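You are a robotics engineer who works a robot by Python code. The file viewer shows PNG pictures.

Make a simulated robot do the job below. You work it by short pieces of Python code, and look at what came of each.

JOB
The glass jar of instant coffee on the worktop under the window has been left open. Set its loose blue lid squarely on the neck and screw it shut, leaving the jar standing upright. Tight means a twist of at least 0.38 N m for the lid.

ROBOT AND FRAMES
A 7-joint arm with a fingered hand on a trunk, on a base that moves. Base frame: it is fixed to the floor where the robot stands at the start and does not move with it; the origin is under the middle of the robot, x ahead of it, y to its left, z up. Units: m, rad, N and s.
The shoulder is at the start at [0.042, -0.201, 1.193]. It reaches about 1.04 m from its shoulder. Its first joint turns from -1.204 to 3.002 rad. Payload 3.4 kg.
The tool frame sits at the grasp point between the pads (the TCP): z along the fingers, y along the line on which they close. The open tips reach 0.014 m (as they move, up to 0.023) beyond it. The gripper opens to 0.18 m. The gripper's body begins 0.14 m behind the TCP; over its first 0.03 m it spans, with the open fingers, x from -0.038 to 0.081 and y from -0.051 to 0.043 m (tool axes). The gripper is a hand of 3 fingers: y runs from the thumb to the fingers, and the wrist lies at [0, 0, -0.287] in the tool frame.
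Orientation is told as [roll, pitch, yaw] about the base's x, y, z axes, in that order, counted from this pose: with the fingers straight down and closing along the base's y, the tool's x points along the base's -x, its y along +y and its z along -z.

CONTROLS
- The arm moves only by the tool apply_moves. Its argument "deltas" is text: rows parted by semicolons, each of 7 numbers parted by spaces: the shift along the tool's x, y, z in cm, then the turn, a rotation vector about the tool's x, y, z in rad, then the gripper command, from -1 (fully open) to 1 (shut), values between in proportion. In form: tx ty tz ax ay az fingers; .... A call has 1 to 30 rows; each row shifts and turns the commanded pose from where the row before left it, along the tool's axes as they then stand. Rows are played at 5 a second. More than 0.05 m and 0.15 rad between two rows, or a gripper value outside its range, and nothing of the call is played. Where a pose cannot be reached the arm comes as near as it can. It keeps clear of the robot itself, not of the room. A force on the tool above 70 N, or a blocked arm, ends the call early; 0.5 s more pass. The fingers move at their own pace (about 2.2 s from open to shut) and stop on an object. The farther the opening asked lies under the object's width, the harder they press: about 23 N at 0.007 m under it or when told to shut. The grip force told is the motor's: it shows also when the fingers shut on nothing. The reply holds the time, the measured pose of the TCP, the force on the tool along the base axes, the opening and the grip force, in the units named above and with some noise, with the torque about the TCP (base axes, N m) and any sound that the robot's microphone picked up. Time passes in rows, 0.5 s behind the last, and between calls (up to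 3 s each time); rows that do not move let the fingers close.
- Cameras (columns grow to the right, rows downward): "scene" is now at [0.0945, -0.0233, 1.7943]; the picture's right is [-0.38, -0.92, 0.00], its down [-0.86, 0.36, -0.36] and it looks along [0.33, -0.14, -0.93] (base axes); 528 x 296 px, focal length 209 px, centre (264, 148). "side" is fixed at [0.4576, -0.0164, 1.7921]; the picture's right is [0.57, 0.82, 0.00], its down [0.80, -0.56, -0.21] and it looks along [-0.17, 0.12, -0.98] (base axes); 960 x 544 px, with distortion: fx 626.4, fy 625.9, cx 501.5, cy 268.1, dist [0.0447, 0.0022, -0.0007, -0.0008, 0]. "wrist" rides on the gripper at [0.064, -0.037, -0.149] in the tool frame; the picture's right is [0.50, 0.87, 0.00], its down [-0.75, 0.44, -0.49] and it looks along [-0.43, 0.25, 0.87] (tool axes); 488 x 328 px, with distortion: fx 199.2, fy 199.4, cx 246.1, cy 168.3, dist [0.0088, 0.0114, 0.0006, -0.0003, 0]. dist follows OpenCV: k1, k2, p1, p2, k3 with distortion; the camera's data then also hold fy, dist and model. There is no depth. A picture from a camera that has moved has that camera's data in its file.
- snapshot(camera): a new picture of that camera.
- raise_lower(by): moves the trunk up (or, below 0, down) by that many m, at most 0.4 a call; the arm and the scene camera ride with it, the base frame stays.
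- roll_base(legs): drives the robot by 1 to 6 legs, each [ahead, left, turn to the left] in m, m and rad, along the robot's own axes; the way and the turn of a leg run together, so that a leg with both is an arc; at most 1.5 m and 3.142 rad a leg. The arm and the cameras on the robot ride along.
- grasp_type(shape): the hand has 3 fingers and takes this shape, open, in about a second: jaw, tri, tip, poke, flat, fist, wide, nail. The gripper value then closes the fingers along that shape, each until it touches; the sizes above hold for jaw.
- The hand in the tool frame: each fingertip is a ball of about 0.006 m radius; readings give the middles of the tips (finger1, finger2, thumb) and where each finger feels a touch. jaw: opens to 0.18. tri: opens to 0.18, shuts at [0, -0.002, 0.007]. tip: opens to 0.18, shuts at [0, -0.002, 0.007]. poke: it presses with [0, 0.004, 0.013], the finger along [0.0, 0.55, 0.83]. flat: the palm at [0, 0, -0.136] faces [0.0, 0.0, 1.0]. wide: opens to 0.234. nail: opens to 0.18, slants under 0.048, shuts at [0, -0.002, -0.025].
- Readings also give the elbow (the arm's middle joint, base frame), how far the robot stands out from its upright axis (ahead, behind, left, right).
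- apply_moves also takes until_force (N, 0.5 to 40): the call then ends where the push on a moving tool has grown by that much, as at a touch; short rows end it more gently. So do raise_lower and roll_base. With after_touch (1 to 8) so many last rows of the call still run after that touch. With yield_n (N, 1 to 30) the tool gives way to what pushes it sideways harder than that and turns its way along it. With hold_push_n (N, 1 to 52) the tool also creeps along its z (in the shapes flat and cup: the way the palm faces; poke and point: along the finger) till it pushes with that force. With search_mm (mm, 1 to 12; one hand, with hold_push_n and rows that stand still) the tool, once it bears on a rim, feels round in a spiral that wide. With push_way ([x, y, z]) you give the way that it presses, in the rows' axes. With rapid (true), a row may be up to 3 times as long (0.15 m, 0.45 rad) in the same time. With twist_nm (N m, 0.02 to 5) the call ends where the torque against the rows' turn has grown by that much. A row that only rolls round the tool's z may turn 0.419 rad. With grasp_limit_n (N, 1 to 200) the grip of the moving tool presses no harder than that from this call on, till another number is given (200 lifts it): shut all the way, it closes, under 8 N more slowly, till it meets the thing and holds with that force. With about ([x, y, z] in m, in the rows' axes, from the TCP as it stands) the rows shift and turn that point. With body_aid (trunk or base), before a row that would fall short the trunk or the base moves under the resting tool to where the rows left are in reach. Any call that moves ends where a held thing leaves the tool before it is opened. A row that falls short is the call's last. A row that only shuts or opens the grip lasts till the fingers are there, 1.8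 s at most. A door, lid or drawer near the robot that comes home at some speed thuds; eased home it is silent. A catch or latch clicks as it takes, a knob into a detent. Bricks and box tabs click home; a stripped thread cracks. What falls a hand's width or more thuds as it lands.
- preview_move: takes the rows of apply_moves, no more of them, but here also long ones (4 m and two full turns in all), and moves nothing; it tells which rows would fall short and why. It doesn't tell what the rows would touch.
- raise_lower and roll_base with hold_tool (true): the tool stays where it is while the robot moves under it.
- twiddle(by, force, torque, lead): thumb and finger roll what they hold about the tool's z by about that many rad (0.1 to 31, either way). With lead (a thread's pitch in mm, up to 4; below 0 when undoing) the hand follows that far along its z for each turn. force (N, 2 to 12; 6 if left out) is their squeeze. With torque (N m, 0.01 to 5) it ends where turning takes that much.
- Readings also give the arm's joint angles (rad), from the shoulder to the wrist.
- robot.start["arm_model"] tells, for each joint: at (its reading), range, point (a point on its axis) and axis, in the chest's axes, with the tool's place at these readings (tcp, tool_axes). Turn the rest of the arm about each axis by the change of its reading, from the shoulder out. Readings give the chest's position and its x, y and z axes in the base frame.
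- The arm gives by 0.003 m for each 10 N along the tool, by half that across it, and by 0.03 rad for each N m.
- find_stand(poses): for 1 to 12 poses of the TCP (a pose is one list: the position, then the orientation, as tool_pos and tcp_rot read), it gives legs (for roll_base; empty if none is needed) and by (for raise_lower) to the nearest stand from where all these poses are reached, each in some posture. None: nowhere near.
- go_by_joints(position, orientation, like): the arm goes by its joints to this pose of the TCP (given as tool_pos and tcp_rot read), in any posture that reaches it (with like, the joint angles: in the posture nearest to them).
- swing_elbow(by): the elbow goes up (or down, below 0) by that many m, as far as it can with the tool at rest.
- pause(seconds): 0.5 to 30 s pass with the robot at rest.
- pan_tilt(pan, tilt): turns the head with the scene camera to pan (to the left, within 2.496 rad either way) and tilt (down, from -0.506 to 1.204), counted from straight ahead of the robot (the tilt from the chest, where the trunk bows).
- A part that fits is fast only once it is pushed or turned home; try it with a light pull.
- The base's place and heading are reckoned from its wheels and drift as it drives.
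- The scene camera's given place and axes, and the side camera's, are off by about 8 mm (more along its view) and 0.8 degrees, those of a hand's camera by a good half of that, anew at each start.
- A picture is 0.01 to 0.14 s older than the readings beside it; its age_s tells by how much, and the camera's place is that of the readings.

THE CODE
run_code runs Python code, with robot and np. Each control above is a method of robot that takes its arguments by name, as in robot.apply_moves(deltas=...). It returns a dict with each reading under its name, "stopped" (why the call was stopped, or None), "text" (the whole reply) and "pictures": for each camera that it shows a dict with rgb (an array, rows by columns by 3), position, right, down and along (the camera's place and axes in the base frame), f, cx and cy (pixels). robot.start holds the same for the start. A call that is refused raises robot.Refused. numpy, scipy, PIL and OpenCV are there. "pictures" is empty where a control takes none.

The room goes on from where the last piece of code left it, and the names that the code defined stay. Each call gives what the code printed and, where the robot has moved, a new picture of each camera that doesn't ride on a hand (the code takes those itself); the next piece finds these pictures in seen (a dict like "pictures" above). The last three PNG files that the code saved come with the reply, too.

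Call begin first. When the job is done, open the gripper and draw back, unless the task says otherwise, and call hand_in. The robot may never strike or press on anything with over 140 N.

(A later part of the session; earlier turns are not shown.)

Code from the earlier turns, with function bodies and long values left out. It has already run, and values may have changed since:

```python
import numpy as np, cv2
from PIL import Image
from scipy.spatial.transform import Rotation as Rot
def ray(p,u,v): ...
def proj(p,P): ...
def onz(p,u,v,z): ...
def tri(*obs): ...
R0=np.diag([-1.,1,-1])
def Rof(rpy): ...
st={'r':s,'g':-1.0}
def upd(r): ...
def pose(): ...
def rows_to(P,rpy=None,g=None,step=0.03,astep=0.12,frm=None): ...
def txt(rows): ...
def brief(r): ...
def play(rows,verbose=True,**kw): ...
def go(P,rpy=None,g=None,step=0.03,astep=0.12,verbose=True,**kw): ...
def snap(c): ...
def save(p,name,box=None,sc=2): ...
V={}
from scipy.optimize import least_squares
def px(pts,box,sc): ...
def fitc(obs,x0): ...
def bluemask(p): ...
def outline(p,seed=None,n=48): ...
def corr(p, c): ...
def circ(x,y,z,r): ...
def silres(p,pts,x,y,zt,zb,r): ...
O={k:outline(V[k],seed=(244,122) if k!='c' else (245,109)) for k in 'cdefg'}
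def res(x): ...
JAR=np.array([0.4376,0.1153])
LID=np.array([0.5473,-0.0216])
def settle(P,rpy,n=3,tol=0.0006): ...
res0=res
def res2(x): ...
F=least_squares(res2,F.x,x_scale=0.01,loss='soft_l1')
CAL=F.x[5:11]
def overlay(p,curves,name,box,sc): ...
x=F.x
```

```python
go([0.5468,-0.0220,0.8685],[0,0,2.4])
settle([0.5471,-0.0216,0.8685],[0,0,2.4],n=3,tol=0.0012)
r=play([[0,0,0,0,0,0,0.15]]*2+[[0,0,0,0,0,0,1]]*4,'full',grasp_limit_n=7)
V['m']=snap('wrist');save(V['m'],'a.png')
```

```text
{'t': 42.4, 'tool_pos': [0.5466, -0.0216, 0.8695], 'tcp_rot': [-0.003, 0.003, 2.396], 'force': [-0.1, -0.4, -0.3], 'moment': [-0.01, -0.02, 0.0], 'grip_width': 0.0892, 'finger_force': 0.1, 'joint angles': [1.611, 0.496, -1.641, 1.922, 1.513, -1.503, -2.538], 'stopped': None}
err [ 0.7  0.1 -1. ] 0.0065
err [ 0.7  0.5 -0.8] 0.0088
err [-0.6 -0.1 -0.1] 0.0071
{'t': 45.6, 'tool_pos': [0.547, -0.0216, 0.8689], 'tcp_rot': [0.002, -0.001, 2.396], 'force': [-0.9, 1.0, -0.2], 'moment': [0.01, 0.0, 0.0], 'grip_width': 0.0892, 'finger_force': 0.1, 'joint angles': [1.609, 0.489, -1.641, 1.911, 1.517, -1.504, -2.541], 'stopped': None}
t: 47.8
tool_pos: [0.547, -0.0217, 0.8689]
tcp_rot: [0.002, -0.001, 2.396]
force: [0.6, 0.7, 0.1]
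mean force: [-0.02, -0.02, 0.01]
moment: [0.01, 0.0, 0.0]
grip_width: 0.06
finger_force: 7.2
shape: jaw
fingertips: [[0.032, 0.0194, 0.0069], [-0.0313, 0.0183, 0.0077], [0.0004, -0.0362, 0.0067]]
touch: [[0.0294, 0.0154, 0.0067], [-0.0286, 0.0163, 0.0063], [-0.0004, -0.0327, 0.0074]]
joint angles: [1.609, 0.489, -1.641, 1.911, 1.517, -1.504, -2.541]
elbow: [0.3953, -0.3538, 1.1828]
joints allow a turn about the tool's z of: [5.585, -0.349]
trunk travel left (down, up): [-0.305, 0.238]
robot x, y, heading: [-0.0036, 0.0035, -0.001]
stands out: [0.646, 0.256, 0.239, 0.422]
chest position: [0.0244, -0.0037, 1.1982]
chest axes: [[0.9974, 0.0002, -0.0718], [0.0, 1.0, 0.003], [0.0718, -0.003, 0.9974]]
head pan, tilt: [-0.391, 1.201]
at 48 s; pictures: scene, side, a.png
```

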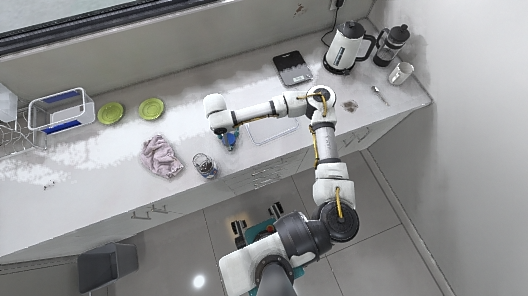

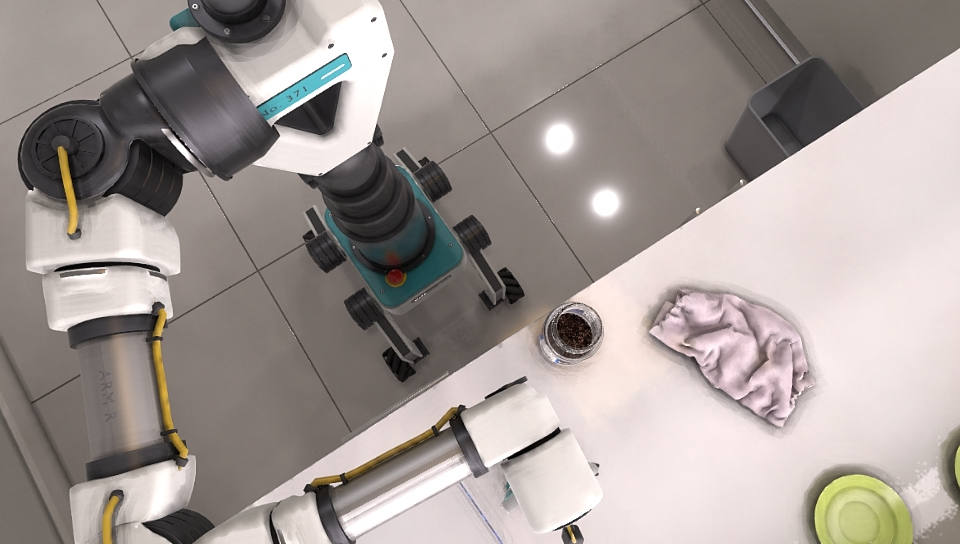

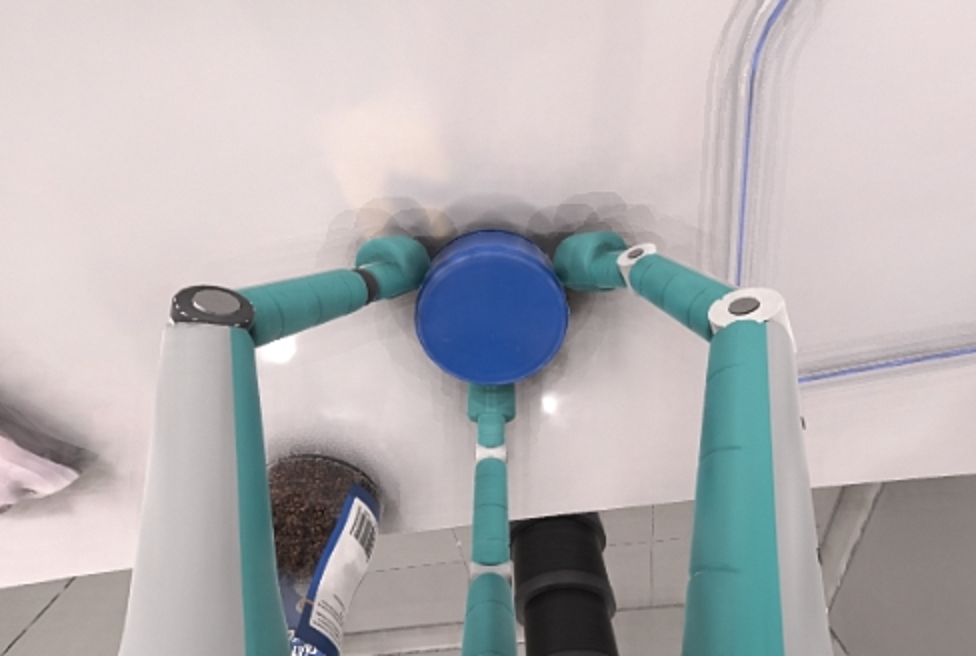

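```python
r=play([[0,0,0,0,0,0,1]]*4,'full',grasp_limit_n=200)
V['n']=snap('wrist')
r=go([0.547,-0.0216,0.90],[0,0,2.4],step=0.008)
r=go([0.547,-0.0216,1.06],[0,0,2.4],step=0.02,verbose='full')
V['o']=snap('wrist');save(V['n'],'a.png',(170,100,320,220),6);save(V['o'],'b.png',(170,100,320,220),6)
```

```text
t: 48.7
tool_pos: [0.547, -0.0217, 0.869]
tcp_rot: [0.002, -0.001, 2.396]
force: [0.5, 0.5, -0.5]
mean force: [0.01, -0.03, -0.15]
moment: [0.01, 0.01, 0.01]
grip_width: 0.0597
finger_force: 22.6
shape: jaw
fingertips: [[0.0309, 0.0192, 0.007], [-0.0311, 0.0193, 0.0066], [-0.0006, -0.0344, 0.0067]]
touch: [[0.0277, 0.0184, 0.0069], [-0.0277, 0.0176, 0.0065], [0.0001, -0.0312, 0.0061]]
joint angles: [1.609, 0.489, -1.641, 1.911, 1.517, -1.504, -2.541]
elbow: [0.3953, -0.3538, 1.1828]
joints allow a turn about the tool's z of: [5.585, -0.349]
trunk travel left (down, up): [-0.305, 0.238]
robot x, y, heading: [-0.0036, 0.0035, -0.001]
stands out: [0.646, 0.256, 0.239, 0.422]
chest position: [0.0244, -0.0037, 1.1982]
chest axes: [[0.9974, 0.0002, -0.0718], [0.0, 1.0, 0.003], [0.0718, -0.003, 0.9974]]
head pan, tilt: [-0.391, 1.201]
{'t': 50.0, 'tool_pos': [0.5468, -0.0224, 0.899], 'tcp_rot': [0.001, -0.001, 2.405], 'force': [-1.0, -0.1, -0.7], 'moment': [0.0, -0.03, -0.02], 'grip_width': 0.06, 'finger_force': 22.8, 'joint angles': [1.648, 0.496, -1.602, 1.92, 1.567, -1.546, -2.552], 'stopped': None}
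t: 52.3
tool_pos: [0.5481, -0.0222, 1.0597]
tcp_rot: [-0.001, 0.002, 2.405]
force: [-0.7, 0.4, -0.6]
moment: [0.0, 0.0, 0.03]
grip_width: 0.0602
finger_force: 22.9
shape: jaw
fingertips: [[0.0309, 0.0192, 0.007], [-0.0308, 0.0176, 0.0067], [0.0004, -0.0354, 0.0061]]
touch: [[0.0285, 0.0174, 0.0067], [-0.0279, 0.016, 0.0073], [0.0003, -0.0322, 0.0059]]
joint angles: [1.833, 0.466, -1.433, 1.838, 1.799, -1.744, -2.573]
elbow: [0.3878, -0.3453, 1.2815]
joints allow a turn about the tool's z of: [6.283, -0.349]
trunk travel left (down, up): [-0.305, 0.238]
robot x, y, heading: [-0.0036, 0.0035, -0.001]
stands out: [0.645, 0.256, 0.239, 0.416]
chest position: [0.0228, -0.0035, 1.2073]
chest axes: [[0.998, 0.0002, -0.064], [0.0, 1.0, 0.0029], [0.064, -0.0029, 0.9979]]
head pan, tilt: [-0.391, 1.201]
at 52 s; pictures: scene, side, a.png, b.png
```

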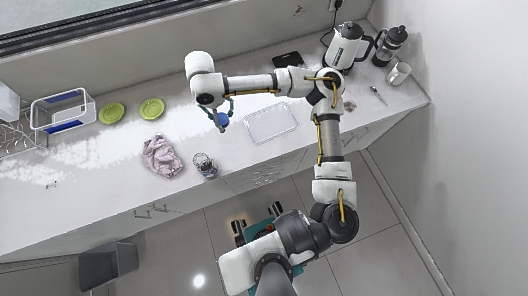

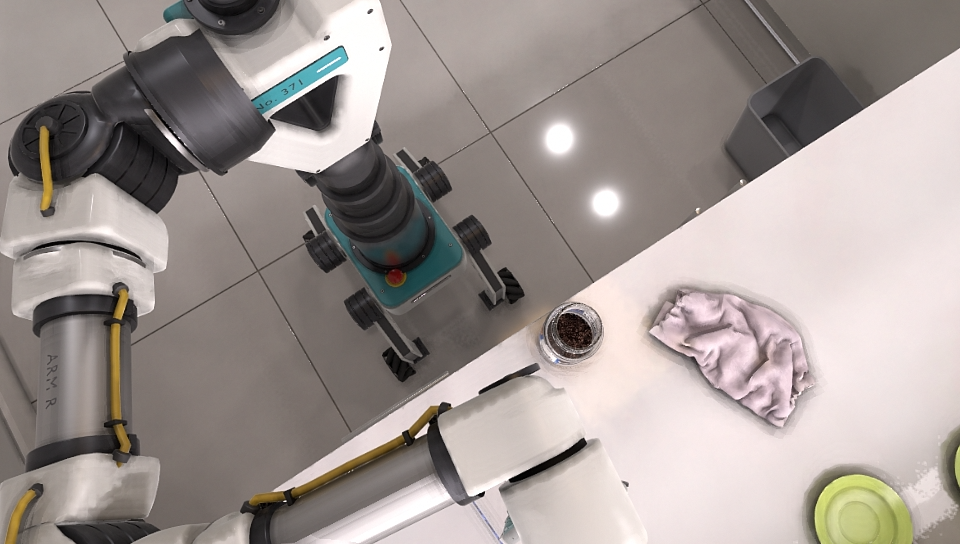

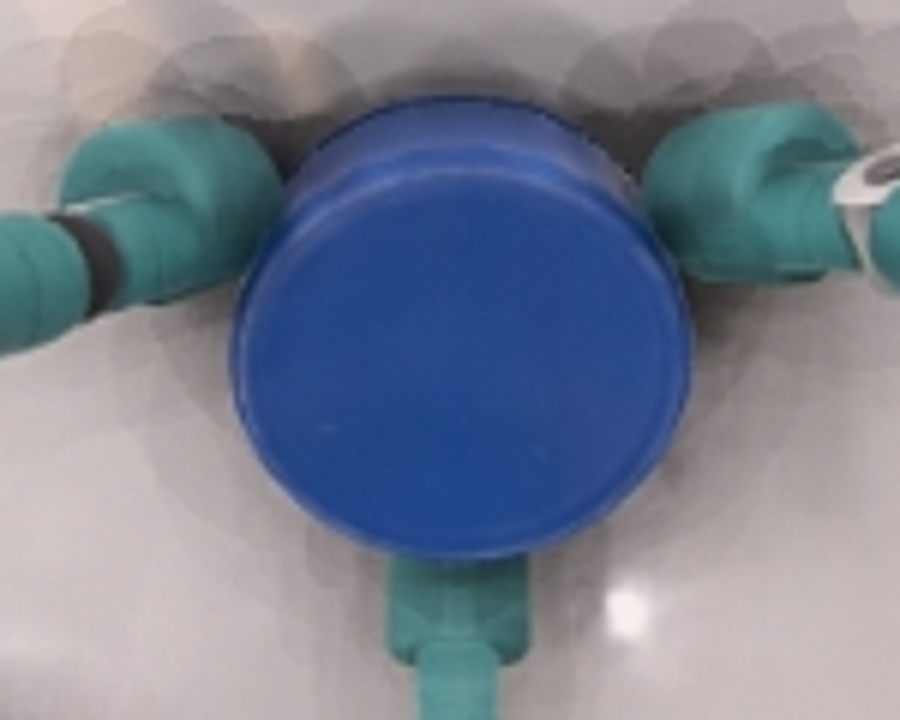

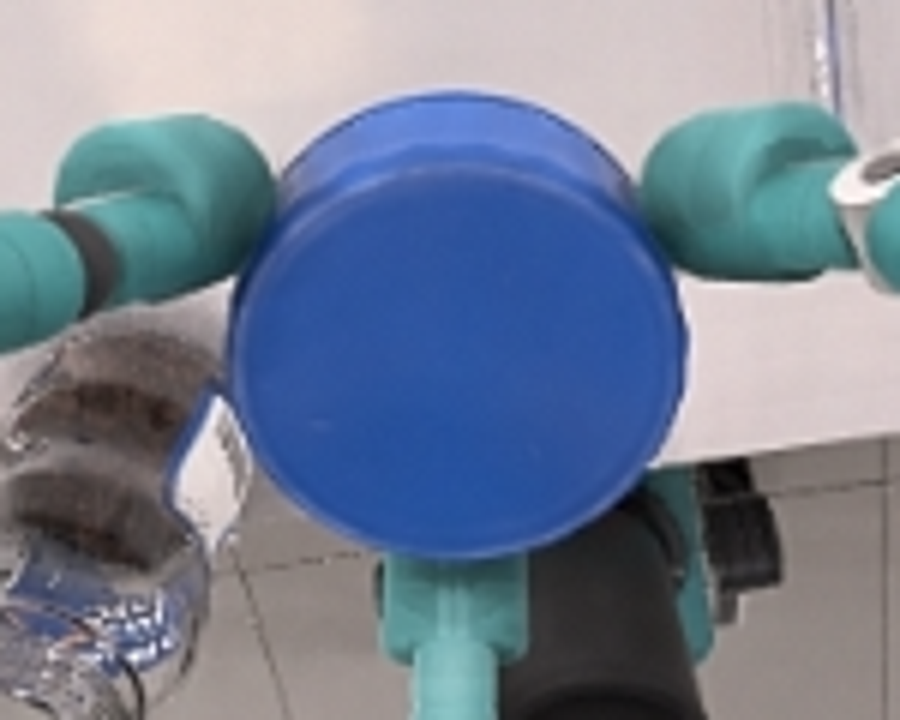

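```python
def lid_in_tool(p,r,cut=None):
    q=corr(p,CAL);pts=outline(p,seed=(246,160),n=72)
    # drop directions where the fingers are
    c=pts.mean(0);ang=np.degrees(np.arctan2(pts[:,1]-c[1],pts[:,0]-c[0]))
    keep=~((abs(ang-90)<25)|(abs(ang+30)<22)|(abs(ang+150)<22))
    pts=pts[keep];P=np.array(r['tool_pos']);R=Rof(r['tcp_rot'])
    f=least_squares(lambda x:silres(q,pts,x[0],x[1],P[2]+0.002,P[2]-0.021,x[2]),[P[0],P[1],.032],x_scale=.01,loss='soft_l1')
    return (R.T@np.array([f.x[0]-P[0],f.x[1]-P[1],0])).round(4),f.x.round(4),np.sqrt(np.mean(f.fun**2)).round(2)
print(lid_in_tool(V['o'],st['r']))
go([*JAR,1.06],[0,0,2.6],step=0.02)
go([*JAR,1.042],[0,0,2.6],step=0.01)
settle([*JAR,1.042],[0,0,2.6],n=3,tol=0.001)
upd(robot.pause(seconds=0.5));V['p']=snap('wrist');print(lid_in_tool(V['p'],st['r']));print(st['r']['text'])
save(V['p'],'a.png',(170,70,320,220),6)
overlay(corr(V['p'],CAL),[(circ(*JAR,1.006,.0287),(255,0,0)),(circ(*JAR,.851,.038),(0,255,0))],'b.png',(170,70,320,220),6)
```

```text
(array([0.0006, 0.0009, 0.    ]), array([ 0.5479, -0.0233,  0.032 ]), np.float64(1.48))
{'t': 54.7, 'tool_pos': [0.4364, 0.1173, 1.0608], 'tcp_rot': [0.002, 0.002, 2.592], 'force': [0.0, -0.2, 0.1], 'moment': [-0.02, 0.03, -0.02], 'grip_width': 0.0608, 'finger_force': 22.8, 'joint angles': [1.813, 0.19, -1.379, 1.943, 1.826, -1.717, -2.375], 'stopped': None}
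{'t': 55.6, 'tool_pos': [0.4362, 0.1153, 1.0395], 'tcp_rot': [0.001, -0.004, 2.602], 'force': [0.1, 0.5, 0.4], 'moment': [-0.02, 0.0, -0.01], 'grip_width': 0.0609, 'finger_force': 22.7, 'joint angles': [1.806, 0.195, -1.386, 1.958, 1.81, -1.709, -2.377], 'stopped': None}
err [ 1.5 -0.2  2.5] 0.0046
err [-0.8  0.1 -1.8] 0.0052
err [-1.6 -0.7  0.7] 0.0059
{'t': 59.5, 'tool_pos': [0.4366, 0.1159, 1.0425], 'tcp_rot': [-0.001, 0.003, 2.6], 'force': [0.0, -0.3, -0.5], 'moment': [0.03, 0.03, 0.01], 'grip_width': 0.0606, 'finger_force': 23.3, 'joint angles': [1.808, 0.197, -1.384, 1.962, 1.808, -1.712, -2.375], 'stopped': None}
(array([-0.0003,  0.0002, -0.    ]), array([0.4368, 0.116 , 0.0323]), np.float64(0.56))
t: 60.0
tool_pos: [0.4372, 0.116, 1.0424]
tcp_rot: [-0.001, 0.003, 2.6]
force: [0.7, 1.0, -0.7]
mean force: [0.2, 0.09, -0.14]
moment: [-0.01, -0.02, 0.0]
grip_width: 0.0606
finger_force: 22.5
shape: jaw
fingertips: [[0.0314, 0.0165, 0.0062], [-0.0316, 0.0171, 0.007], [-0.0001, -0.0359, 0.0067]]
touch: [[0.028, 0.0144, 0.0062], [-0.0273, 0.0151, 0.0068], [-0.0001, -0.0331, 0.0066]]
joint angles: [1.808, 0.195, -1.384, 1.962, 1.81, -1.712, -2.374]
elbow: [0.4171, -0.2505, 1.2772]
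trunk travel left (down, up): [-0.312, 0.23]
robot x, y, heading: [-0.0036, 0.0035, -0.001]
stands out: [0.536, 0.256, 0.239, 0.315]
chest position: [0.0221, -0.0026, 1.204]
chest axes: [[0.9978, 0.0001, -0.0666], [0.0, 1.0, 0.0019], [0.0666, -0.0019, 0.9978]]
head pan, tilt: [-0.391, 1.201]
at 60 s; pictures: scene, side, a.png, b.png
```

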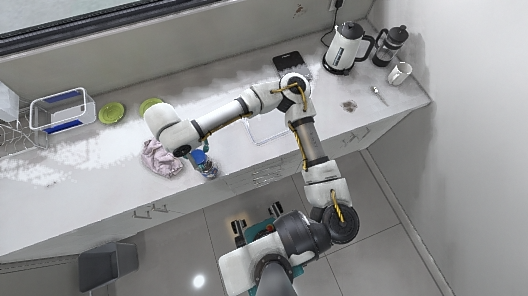

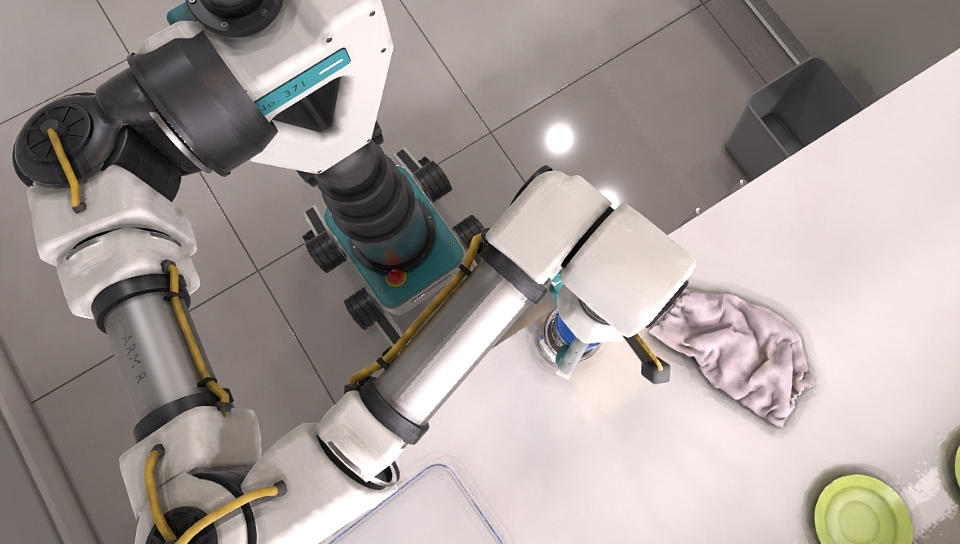

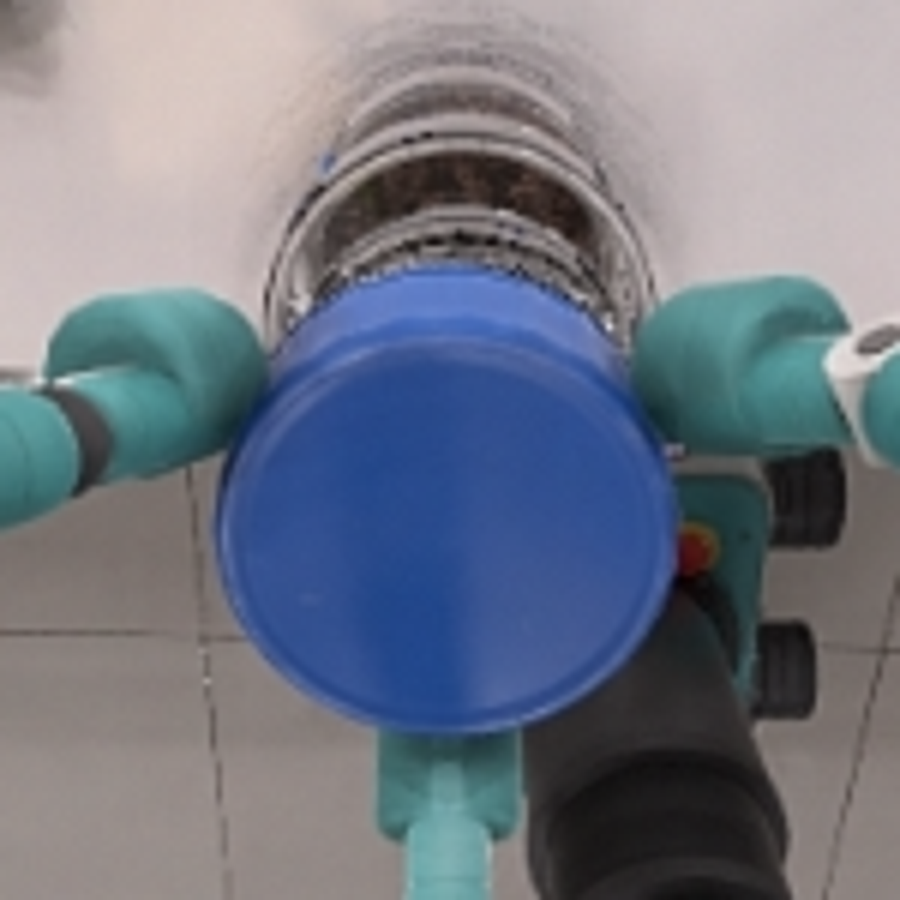

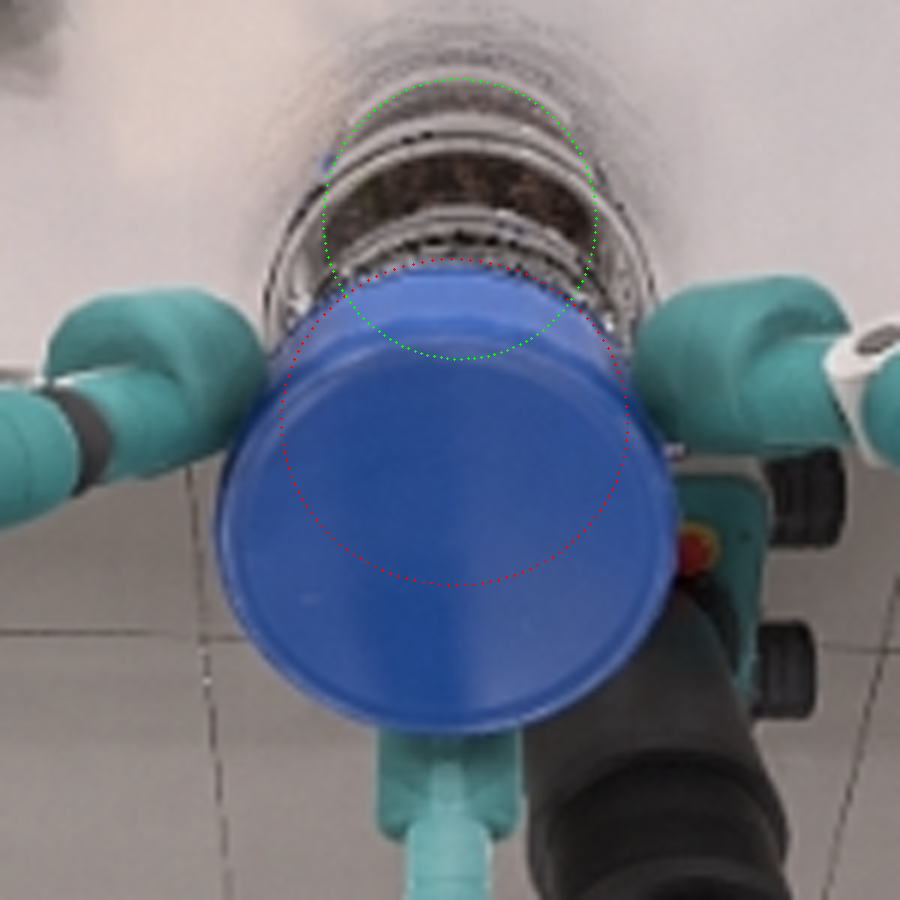

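```python
r=go([0.4378,0.1152,1.030],[0,0,2.6],step=0.002,until_force=3)
upd(robot.pause(seconds=0.5));V['q']=snap('wrist');print(lid_in_tool(V['q'],st['r']));brief(st['r'])
save(V['q'],'a.png',(170,70,320,220),6)
```

```text
{'t': 61.8, 'tool_pos': [0.4382, 0.1148, 1.0298], 'tcp_rot': [-0.001, 0.003, 2.602], 'force': [-0.7, 0.2, -1.1], 'moment': [-0.03, 0.02, 0.0], 'grip_width': 0.0608, 'finger_force': 23.0, 'joint angles': [1.789, 0.201, -1.4, 1.972, 1.785, -1.7, -2.375], 'stopped': None}
(array([ 0.0003, -0.002 ,  0.    ]), array([0.4394, 0.1162, 0.0323]), np.float64(0.46))
{'t': 62.3, 'tool_pos': [0.4382, 0.1147, 1.0297], 'tcp_rot': [-0.001, 0.003, 2.6], 'force': [-0.5, 1.1, -0.1], 'moment': [-0.02, -0.01, 0.0], 'grip_width': 0.0608, 'finger_force': 23.1, 'joint angles': [1.789, 0.201, -1.398, 1.972, 1.785, -1.7, -2.374], 'stopped': None}
at 62 s; pictures: scene, side, a.png
```

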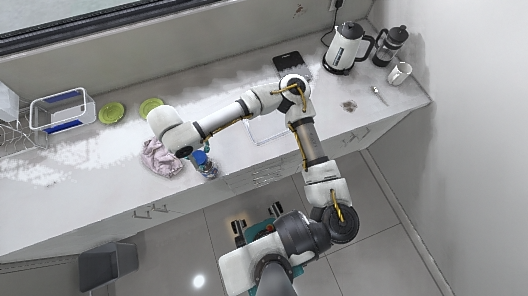

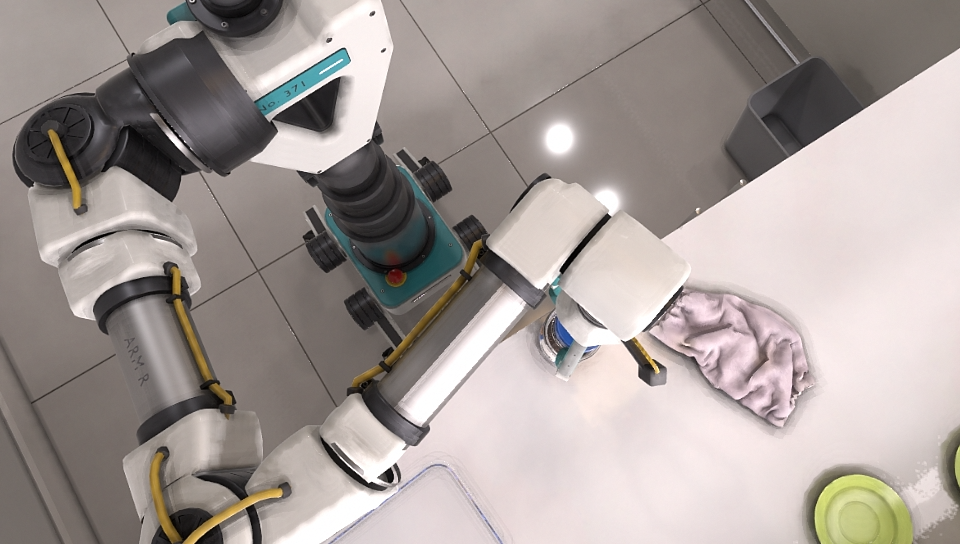

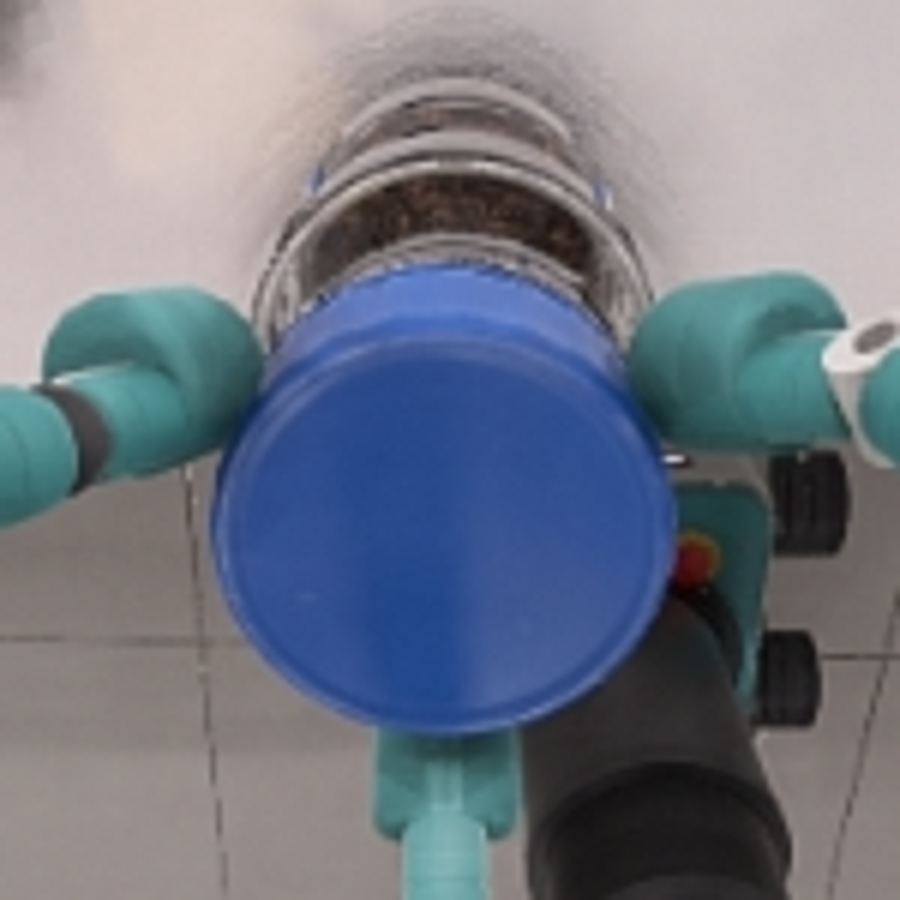

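```python
acc=[];tips=[];ps=[]
for i in range(4):
    r=upd(robot.pause(seconds=0.5));p=snap('wrist');P,R=pose()
    acc.append(np.r_[R.T@(p['position']-P),R.T@p['right'],R.T@p['down'],R.T@p['along']]);tips.append(r['touch']);ps.append(P)
acc=np.array(acc);print(acc.round(4));print(np.array(ps))
print(np.mean(tips,0))
CT=acc.mean(0)
def toolcam(p):
    q=dict(p);q['position']=R0@np.array([0.064,-0.037,-0.149]);q['right']=R0@CT[3:6];q['down']=R0@CT[6:9];q['along']=R0@CT[9:12]
    return q
fake={'tool_pos':[0,0,0],'tcp_rot':[0,0,0]}
for k in 'mnopq': print(k,lid_in_tool(toolcam(V[k]),fake))
print(lid_in_tool(toolcam(p),fake))
```

```text
[[ 0.0632 -0.0384 -0.1502  0.5011  0.8654 -0.0015 -0.7538  0.4358 -0.4917
  -0.4249  0.2476  0.8707]
 [ 0.0632 -0.0385 -0.1502  0.5011  0.8654 -0.0015 -0.7538  0.4358 -0.4917
  -0.4248  0.2475  0.8707]
 [ 0.0632 -0.0385 -0.1502  0.5011  0.8654 -0.0015 -0.7538  0.4358 -0.4917
  -0.4248  0.2475  0.8707]
 [ 0.0632 -0.0385 -0.1502  0.5012  0.8654 -0.0015 -0.7538  0.4358 -0.4917
  -0.4249  0.2476  0.8707]]
[[0.4382 0.1147 1.0298]
 [0.4382 0.1147 1.0298]
 [0.4382 0.1147 1.0298]
 [0.4382 0.1147 1.0298]]
[[ 0.02785   0.0149    0.0059  ]
 [-0.0289    0.013675  0.00565 ]
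 [-0.0005   -0.033775  0.00695 ]]
m (array([0.0016, 0.001 , 0.    ]), array([-0.0016,  0.001 ,  0.0313]), np.float64(0.39))
n (array([0.0011, 0.0021, 0.    ]), array([-0.0011,  0.0021,  0.0315]), np.float64(0.3))
o (array([0.0015, 0.001 , 0.    ]), array([-0.0015,  0.001 ,  0.0318]), np.float64(1.48))
p (array([ 0.0016, -0.0003,  0.    ]), array([-0.0016, -0.0003,  0.032 ]), np.float64(0.55))
q (array([ 0.0016, -0.0008,  0.    ]), array([-0.0016, -0.0008,  0.032 ]), np.float64(0.45))
(array([ 0.0015, -0.0008,  0.    ]), array([-0.0015, -0.0008,  0.032 ]), np.float64(0.44))
at 64 s; pictures: scene, side
```

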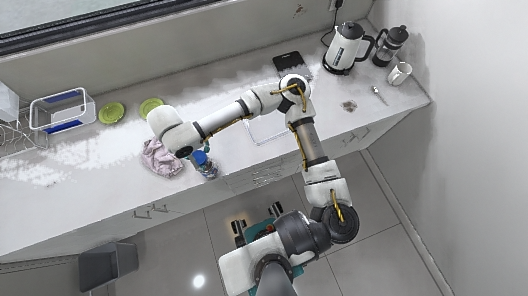

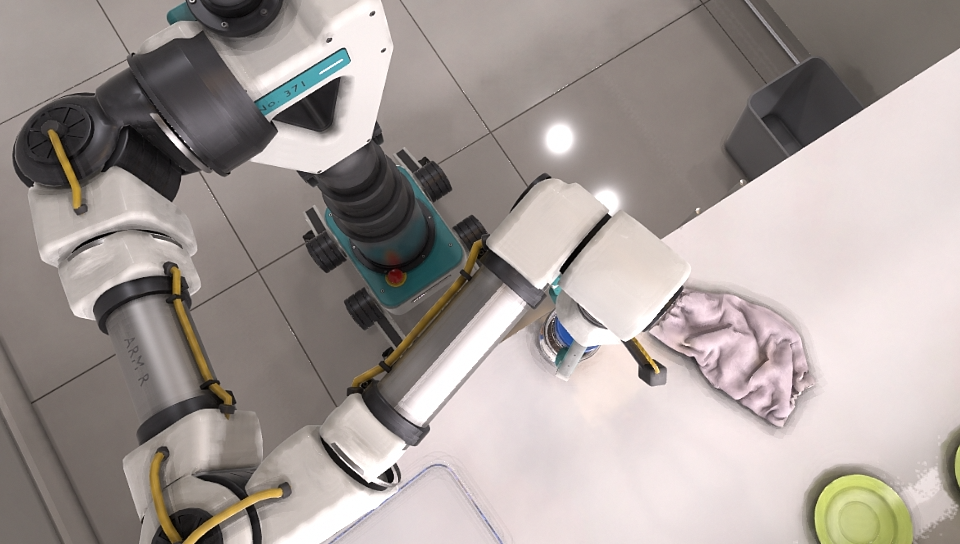

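```python
def rel(d,dyaw=0,n=1,g=None):
    P,R=pose();t=R.T@np.array(d)/n*100
    return [[*t,0,0,0,st['g'] if g is None else g]]*n
play(rel([-0.0015,-0.0007,0],n=2))
p=snap('wrist');print(lid_in_tool(p,st['r']))
r=play(rel([0,0,-0.024],n=16),'full',until_force=3)
V['r']=snap('wrist');print(lid_in_tool(V['r'],st['r']))
save(V['r'],'a.png',(170,70,320,220),6)
```

```text
{'t': 64.8, 'tool_pos': [0.437, 0.1134, 1.03], 'tcp_rot': [-0.001, 0.003, 2.6], 'force': [-0.5, -0.1, 0.7], 'moment': [-0.06, 0.04, -0.01], 'grip_width': 0.0608, 'finger_force': 23.2, 'joint angles': [1.787, 0.202, -1.4, 1.976, 1.784, -1.7, -2.374], 'stopped': None}
(array([ 0.0007, -0.0022,  0.    ]), array([0.4387, 0.1149, 0.0322]), np.float64(0.46))
t: 65.9
tool_pos: [0.4383, 0.1134, 1.0294]
tcp_rot: [-0.001, 0.003, 2.6]
force: [0.3, -0.4, 0.9]
moment: [0.03, 0.02, 0.04]
grip_width: 0.0609
finger_force: 23.1
shape: jaw
fingertips: [[0.0299, 0.0156, 0.006], [-0.0315, 0.0158, 0.006], [0.0002, -0.0371, 0.0068]]
touch: [[0.0281, 0.0138, 0.0058], [-0.0298, 0.0141, 0.0059], [0.0005, -0.0336, 0.0068]]
joint angles: [1.785, 0.204, -1.4, 1.977, 1.784, -1.7, -2.374]
elbow: [0.4154, -0.2495, 1.2668]
joints allow a turn about the tool's z of: [6.109, -0.524]
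trunk travel left (down, up): [-0.311, 0.232]
robot x, y, heading: [-0.0037, 0.0035, -0.001]
stands out: [0.537, 0.256, 0.239, 0.318]
chest position: [0.0222, -0.0027, 1.2039]
chest axes: [[0.9978, 0.0001, -0.0668], [0.0, 1.0, 0.002], [0.0668, -0.002, 0.9978]]
head pan, tilt: [-0.391, 1.201]
stopped in row 3: the force on the tool changed by as much as was asked; the commanded pose now lies on the row's line, as far along as the tool got
(array([ 0.0003, -0.0004,  0.    ]), array([0.4388, 0.1136, 0.0317]), np.float64(0.43))
at 66 s; pictures: scene, side, a.png
```

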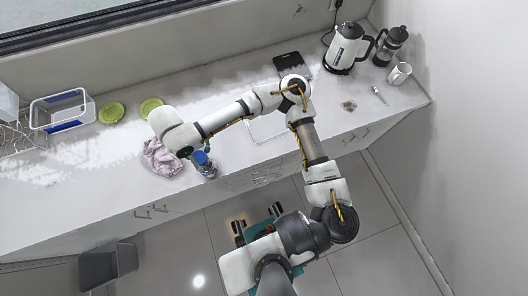

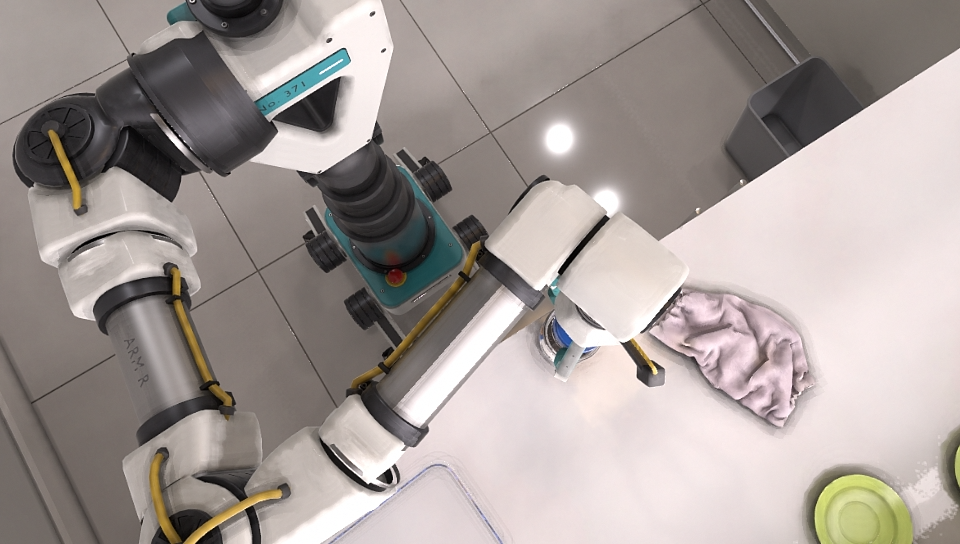

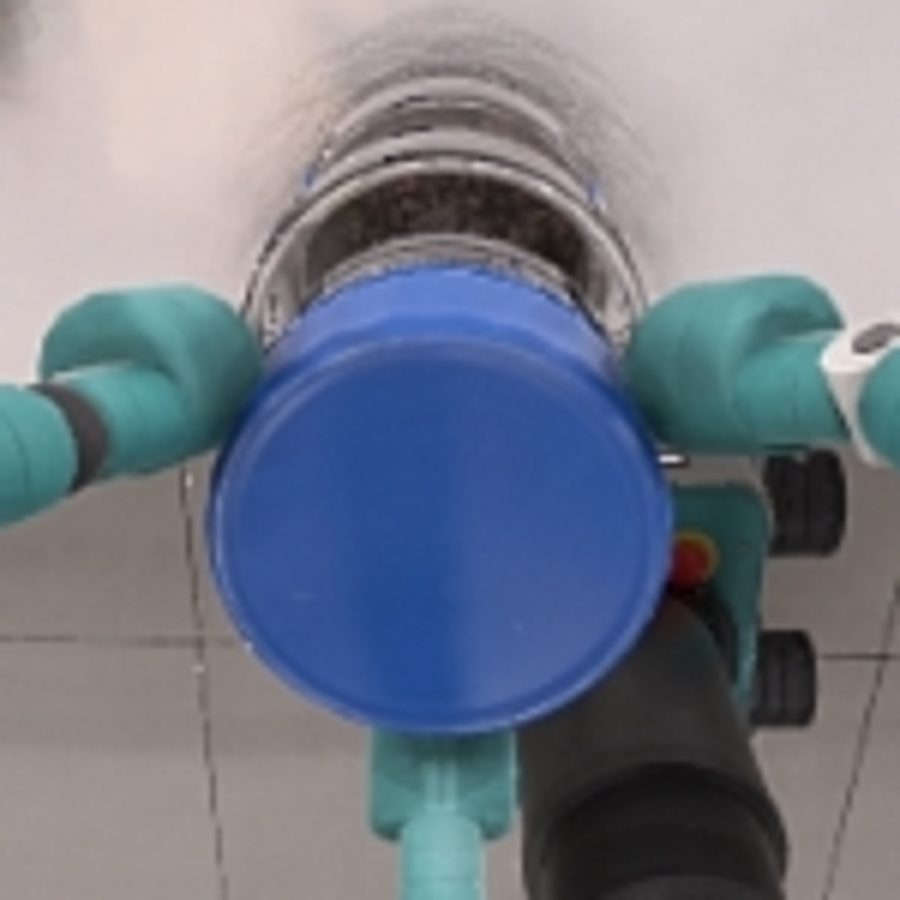

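```python
Z=[[0,0,0,0,0,0,1]]
r=play(Z*8,'full',hold_push_n=5)
def meanft(n=4):
    fs=[];ms=[]
    for i in range(n):
        r=upd(robot.pause(seconds=0.5));fs.append(r['mean force']);ms.append(r['moment'])
    print('pos',r['tool_pos'],r['tcp_rot'],'F',np.mean(fs,0).round(2),'M',np.mean(ms,0).round(3))
    return np.mean(fs,0),np.mean(ms,0)
meanft()
V['s']=snap('wrist');print(lid_in_tool(V['s'],st['r']))
save(V['s'],'a.png',(170,70,320,220),6)
```

```text
t: 68.0
tool_pos: [0.4373, 0.1142, 1.0135]
tcp_rot: [-0.001, 0.003, 2.6]
force: [-0.1, 0.3, -0.6]
mean force: [-0.18, 0.0, -0.04]
moment: [0.0, -0.01, 0.03]
grip_width: 0.0609
finger_force: 23.1
shape: jaw
fingertips: [[0.031, 0.0162, 0.0058], [-0.0315, 0.0158, 0.006], [0.0002, -0.0371, 0.0068]]
touch: [[0.0278, 0.0143, 0.0068], [-0.0287, 0.0137, 0.0062], [-0.0001, -0.0341, 0.007]]
joint angles: [1.763, 0.208, -1.419, 1.993, 1.754, -1.686, -2.367]
elbow: [0.419, -0.2517, 1.2578]
joints allow a turn about the tool's z of: [6.109, -0.524]
trunk travel left (down, up): [-0.311, 0.232]
robot x, y, heading: [-0.0036, 0.0035, -0.001]
stands out: [0.536, 0.256, 0.239, 0.319]
chest position: [0.0222, -0.0026, 1.204]
chest axes: [[0.9978, 0.0001, -0.0666], [0.0, 1.0, 0.0019], [0.0666, -0.0019, 0.9978]]
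head pan, tilt: [-0.391, 1.201]
pos [0.4373, 0.1141, 1.0134] [-0.001, 0.003, 2.6] F [-0.19  0.02  0.19] M [-0.015 -0.01  -0.005]
(array([-0.    ,  0.0002, -0.    ]), array([0.4372, 0.1139, 0.0321]), np.float64(0.46))
at 70 s; pictures: scene, side, a.png
```

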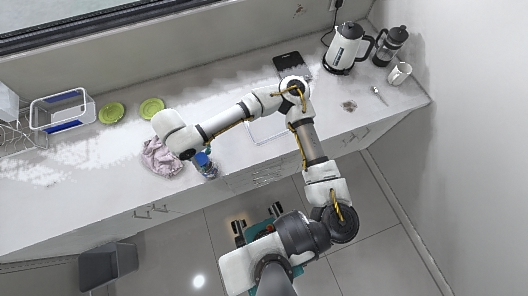

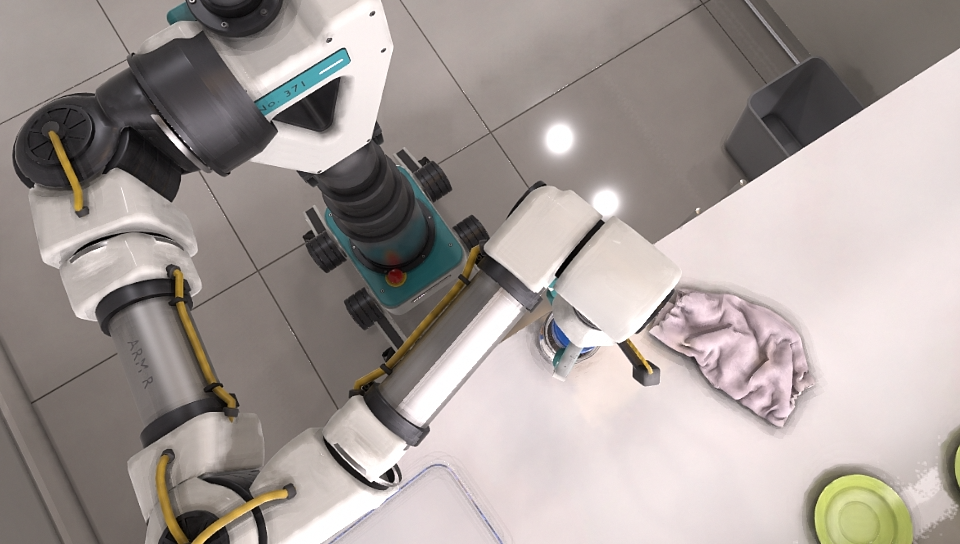

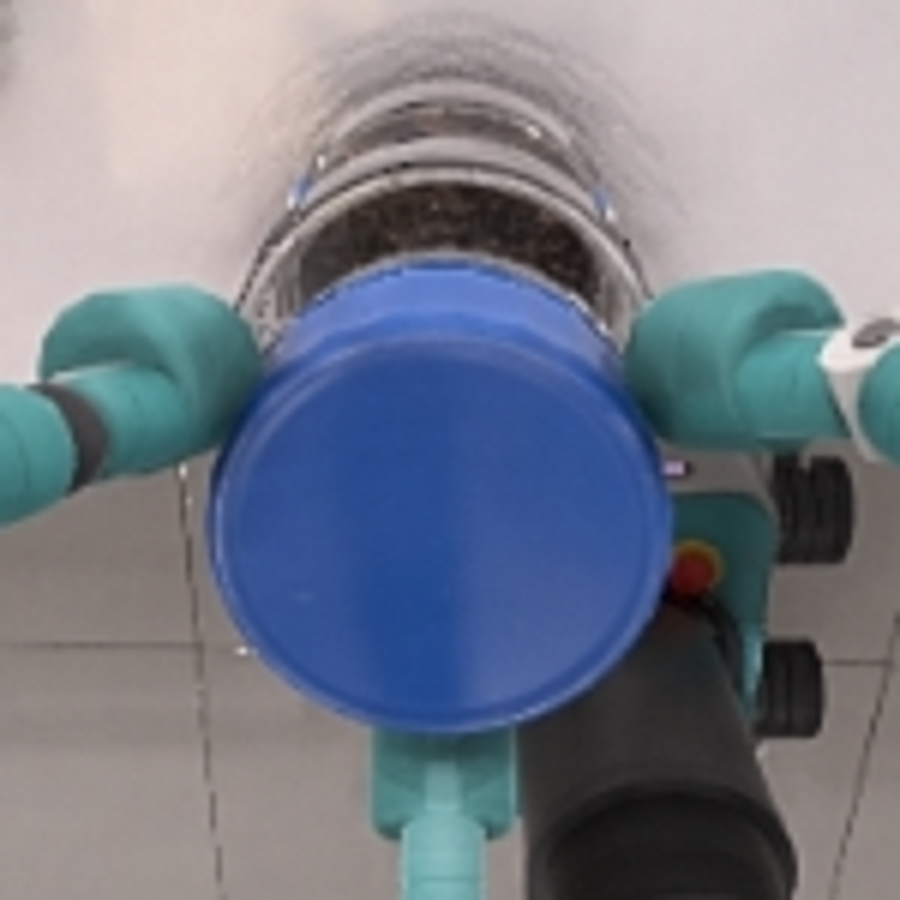

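```python
r=play(rel([0,0,-0.010],n=10),until_force=4)
r=play(Z*8,'full',hold_push_n=6)
meanft()
V['t']=snap('wrist');print(lid_in_tool(V['t'],st['r']))
save(V['t'],'a.png',(170,70,320,220),6)
```

```text
{'t': 71.9, 'tool_pos': [0.4359, 0.1143, 1.0105], 'tcp_rot': [-0.003, 0.001, 2.6], 'force': [0.5, -0.9, 0.1], 'moment': [0.02, 0.01, 0.05], 'grip_width': 0.0608, 'finger_force': 23.4, 'joint angles': [1.756, 0.209, -1.421, 1.998, 1.747, -1.681, -2.365], 'stopped': "stopped in row 7: the force on the tool changed by as much as was asked; the commanded pose now lies on the row's line, as far along as the tool got"}
t: 73.7
tool_pos: [0.4362, 0.1145, 1.0113]
tcp_rot: [-0.005, 0.003, 2.6]
force: [-0.1, -1.5, 5.0]
mean force: [0.57, -1.73, 5.25]
moment: [0.0, -0.04, 0.0]
grip_width: 0.061
finger_force: 22.5
shape: jaw
fingertips: [[0.031, 0.0162, 0.0058], [-0.0315, 0.0158, 0.006], [0.0002, -0.0371, 0.0068]]
touch: [[0.0281, 0.0138, 0.0058], [-0.0277, 0.0137, 0.006], [-0.0006, -0.0337, 0.0069]]
joint angles: [1.756, 0.206, -1.422, 1.997, 1.744, -1.681, -2.365]
elbow: [0.4188, -0.2512, 1.2526]
joints allow a turn about the tool's z of: [6.109, -0.524]
trunk travel left (down, up): [-0.311, 0.232]
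robot x, y, heading: [-0.0036, 0.0035, -0.001]
stands out: [0.535, 0.256, 0.239, 0.32]
chest position: [0.0221, -0.003, 1.2047]
chest axes: [[0.9978, 0.0002, -0.0662], [0.0, 1.0, 0.0027], [0.0662, -0.0027, 0.9978]]
head pan, tilt: [-0.391, 1.201]
pos [0.4366, 0.1144, 1.0112] [-0.005, 0.001, 2.6] F [ 0.3  -1.84  6.27] M [ 0.01  -0.02   0.002]
(array([ 0.0021, -0.0007,  0.    ]), array([0.4387, 0.1139, 0.0319]), np.float64(0.43))
at 76 s; pictures: scene, side, a.png
```

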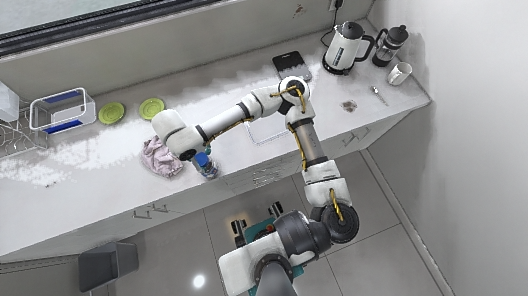

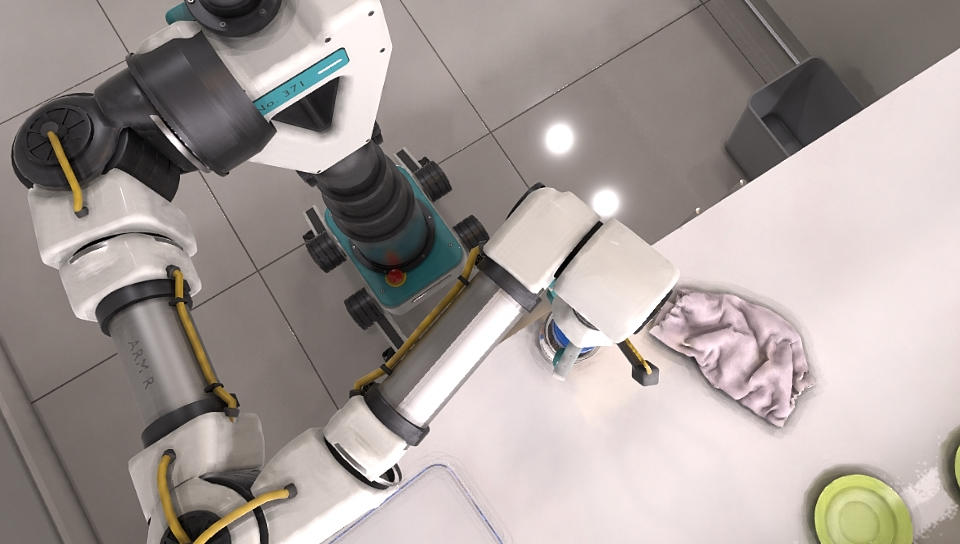

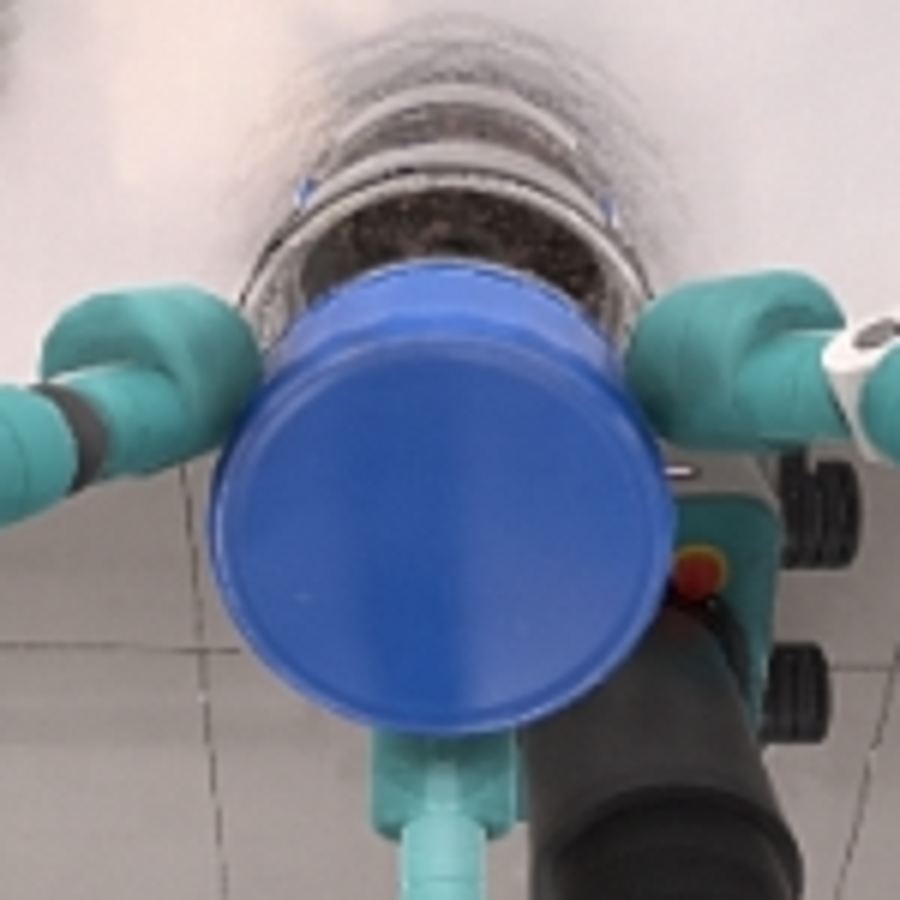

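```python
AB=[0,-0.0015,0]
def turn(a,push,tw,da=0.08,lead=3,**kw):
    n=int(round(abs(a)/da))
    r=play(Z*lead+[[0,0,0,0,0,a/n,1]]*n,False,hold_push_n=push,twist_nm=tw,about=AB,**kw)
    print({k:r.get(k) for k in ['t','tool_pos','tcp_rot','force','moment','grip_width','touch','stopped']},r['joint angles'][6])
    extra=[l for l in r['text'].split('\n') if 'sound' in l or 'heard' in l or 'click' in l or 'crack' in l]
    if extra: print(extra)
    return r
def jarview(name):
    p=snap('side');q=snap('scene')
    a=cv2.resize(np.ascontiguousarray(p['rgb'][290:390,520:620]),None,fx=7,fy=7,interpolation=cv2.INTER_CUBIC)
    b=cv2.resize(np.ascontiguousarray(q['rgb'][140:190,180:230]),None,fx=14,fy=14,interpolation=cv2.INTER_CUBIC)
    Image.fromarray(np.hstack([a,b])).save(name);return p,q
jarview('b.png')
r=turn(0.4,10,0.25);r=turn(0.4,10,0.25,lead=0)
meanft(2)
jarview('c.png')
V['u']=snap('wrist');save(V['u'],'a.png',(170,70,320,220),6)
```

```text
{'t': 77.9, 'tool_pos': [0.4349, 0.1146, 1.0095], 'tcp_rot': [-0.012, -0.002, 2.2], 'force': [-2.4, -2.0, 10.2], 'moment': [-0.02, 0.03, 0.03], 'grip_width': 0.061, 'touch': [[0.0279, 0.014, 0.0059], [-0.0279, 0.0143, 0.0058], [0.0001, -0.0344, 0.0069]], 'stopped': None} -1.963
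{'t': 79.5, 'tool_pos': [0.4347, 0.1153, 1.0101], 'tcp_rot': [-0.007, -0.003, 1.802], 'force': [-1.4, -1.3, 8.7], 'moment': [-0.04, 0.08, 0.05], 'grip_width': 0.0613, 'touch': [[0.029, 0.015, 0.0058], [-0.0283, 0.0146, 0.0057], [0.0004, -0.0342, 0.0061]], 'stopped': None} -1.569
pos [0.4347, 0.1153, 1.0101] [-0.007, -0.003, 1.8] F [-1.12 -1.46  8.98] M [-0.045  0.02   0.065]
at 80 s; pictures: scene, side, b.png, c.png, a.png
```

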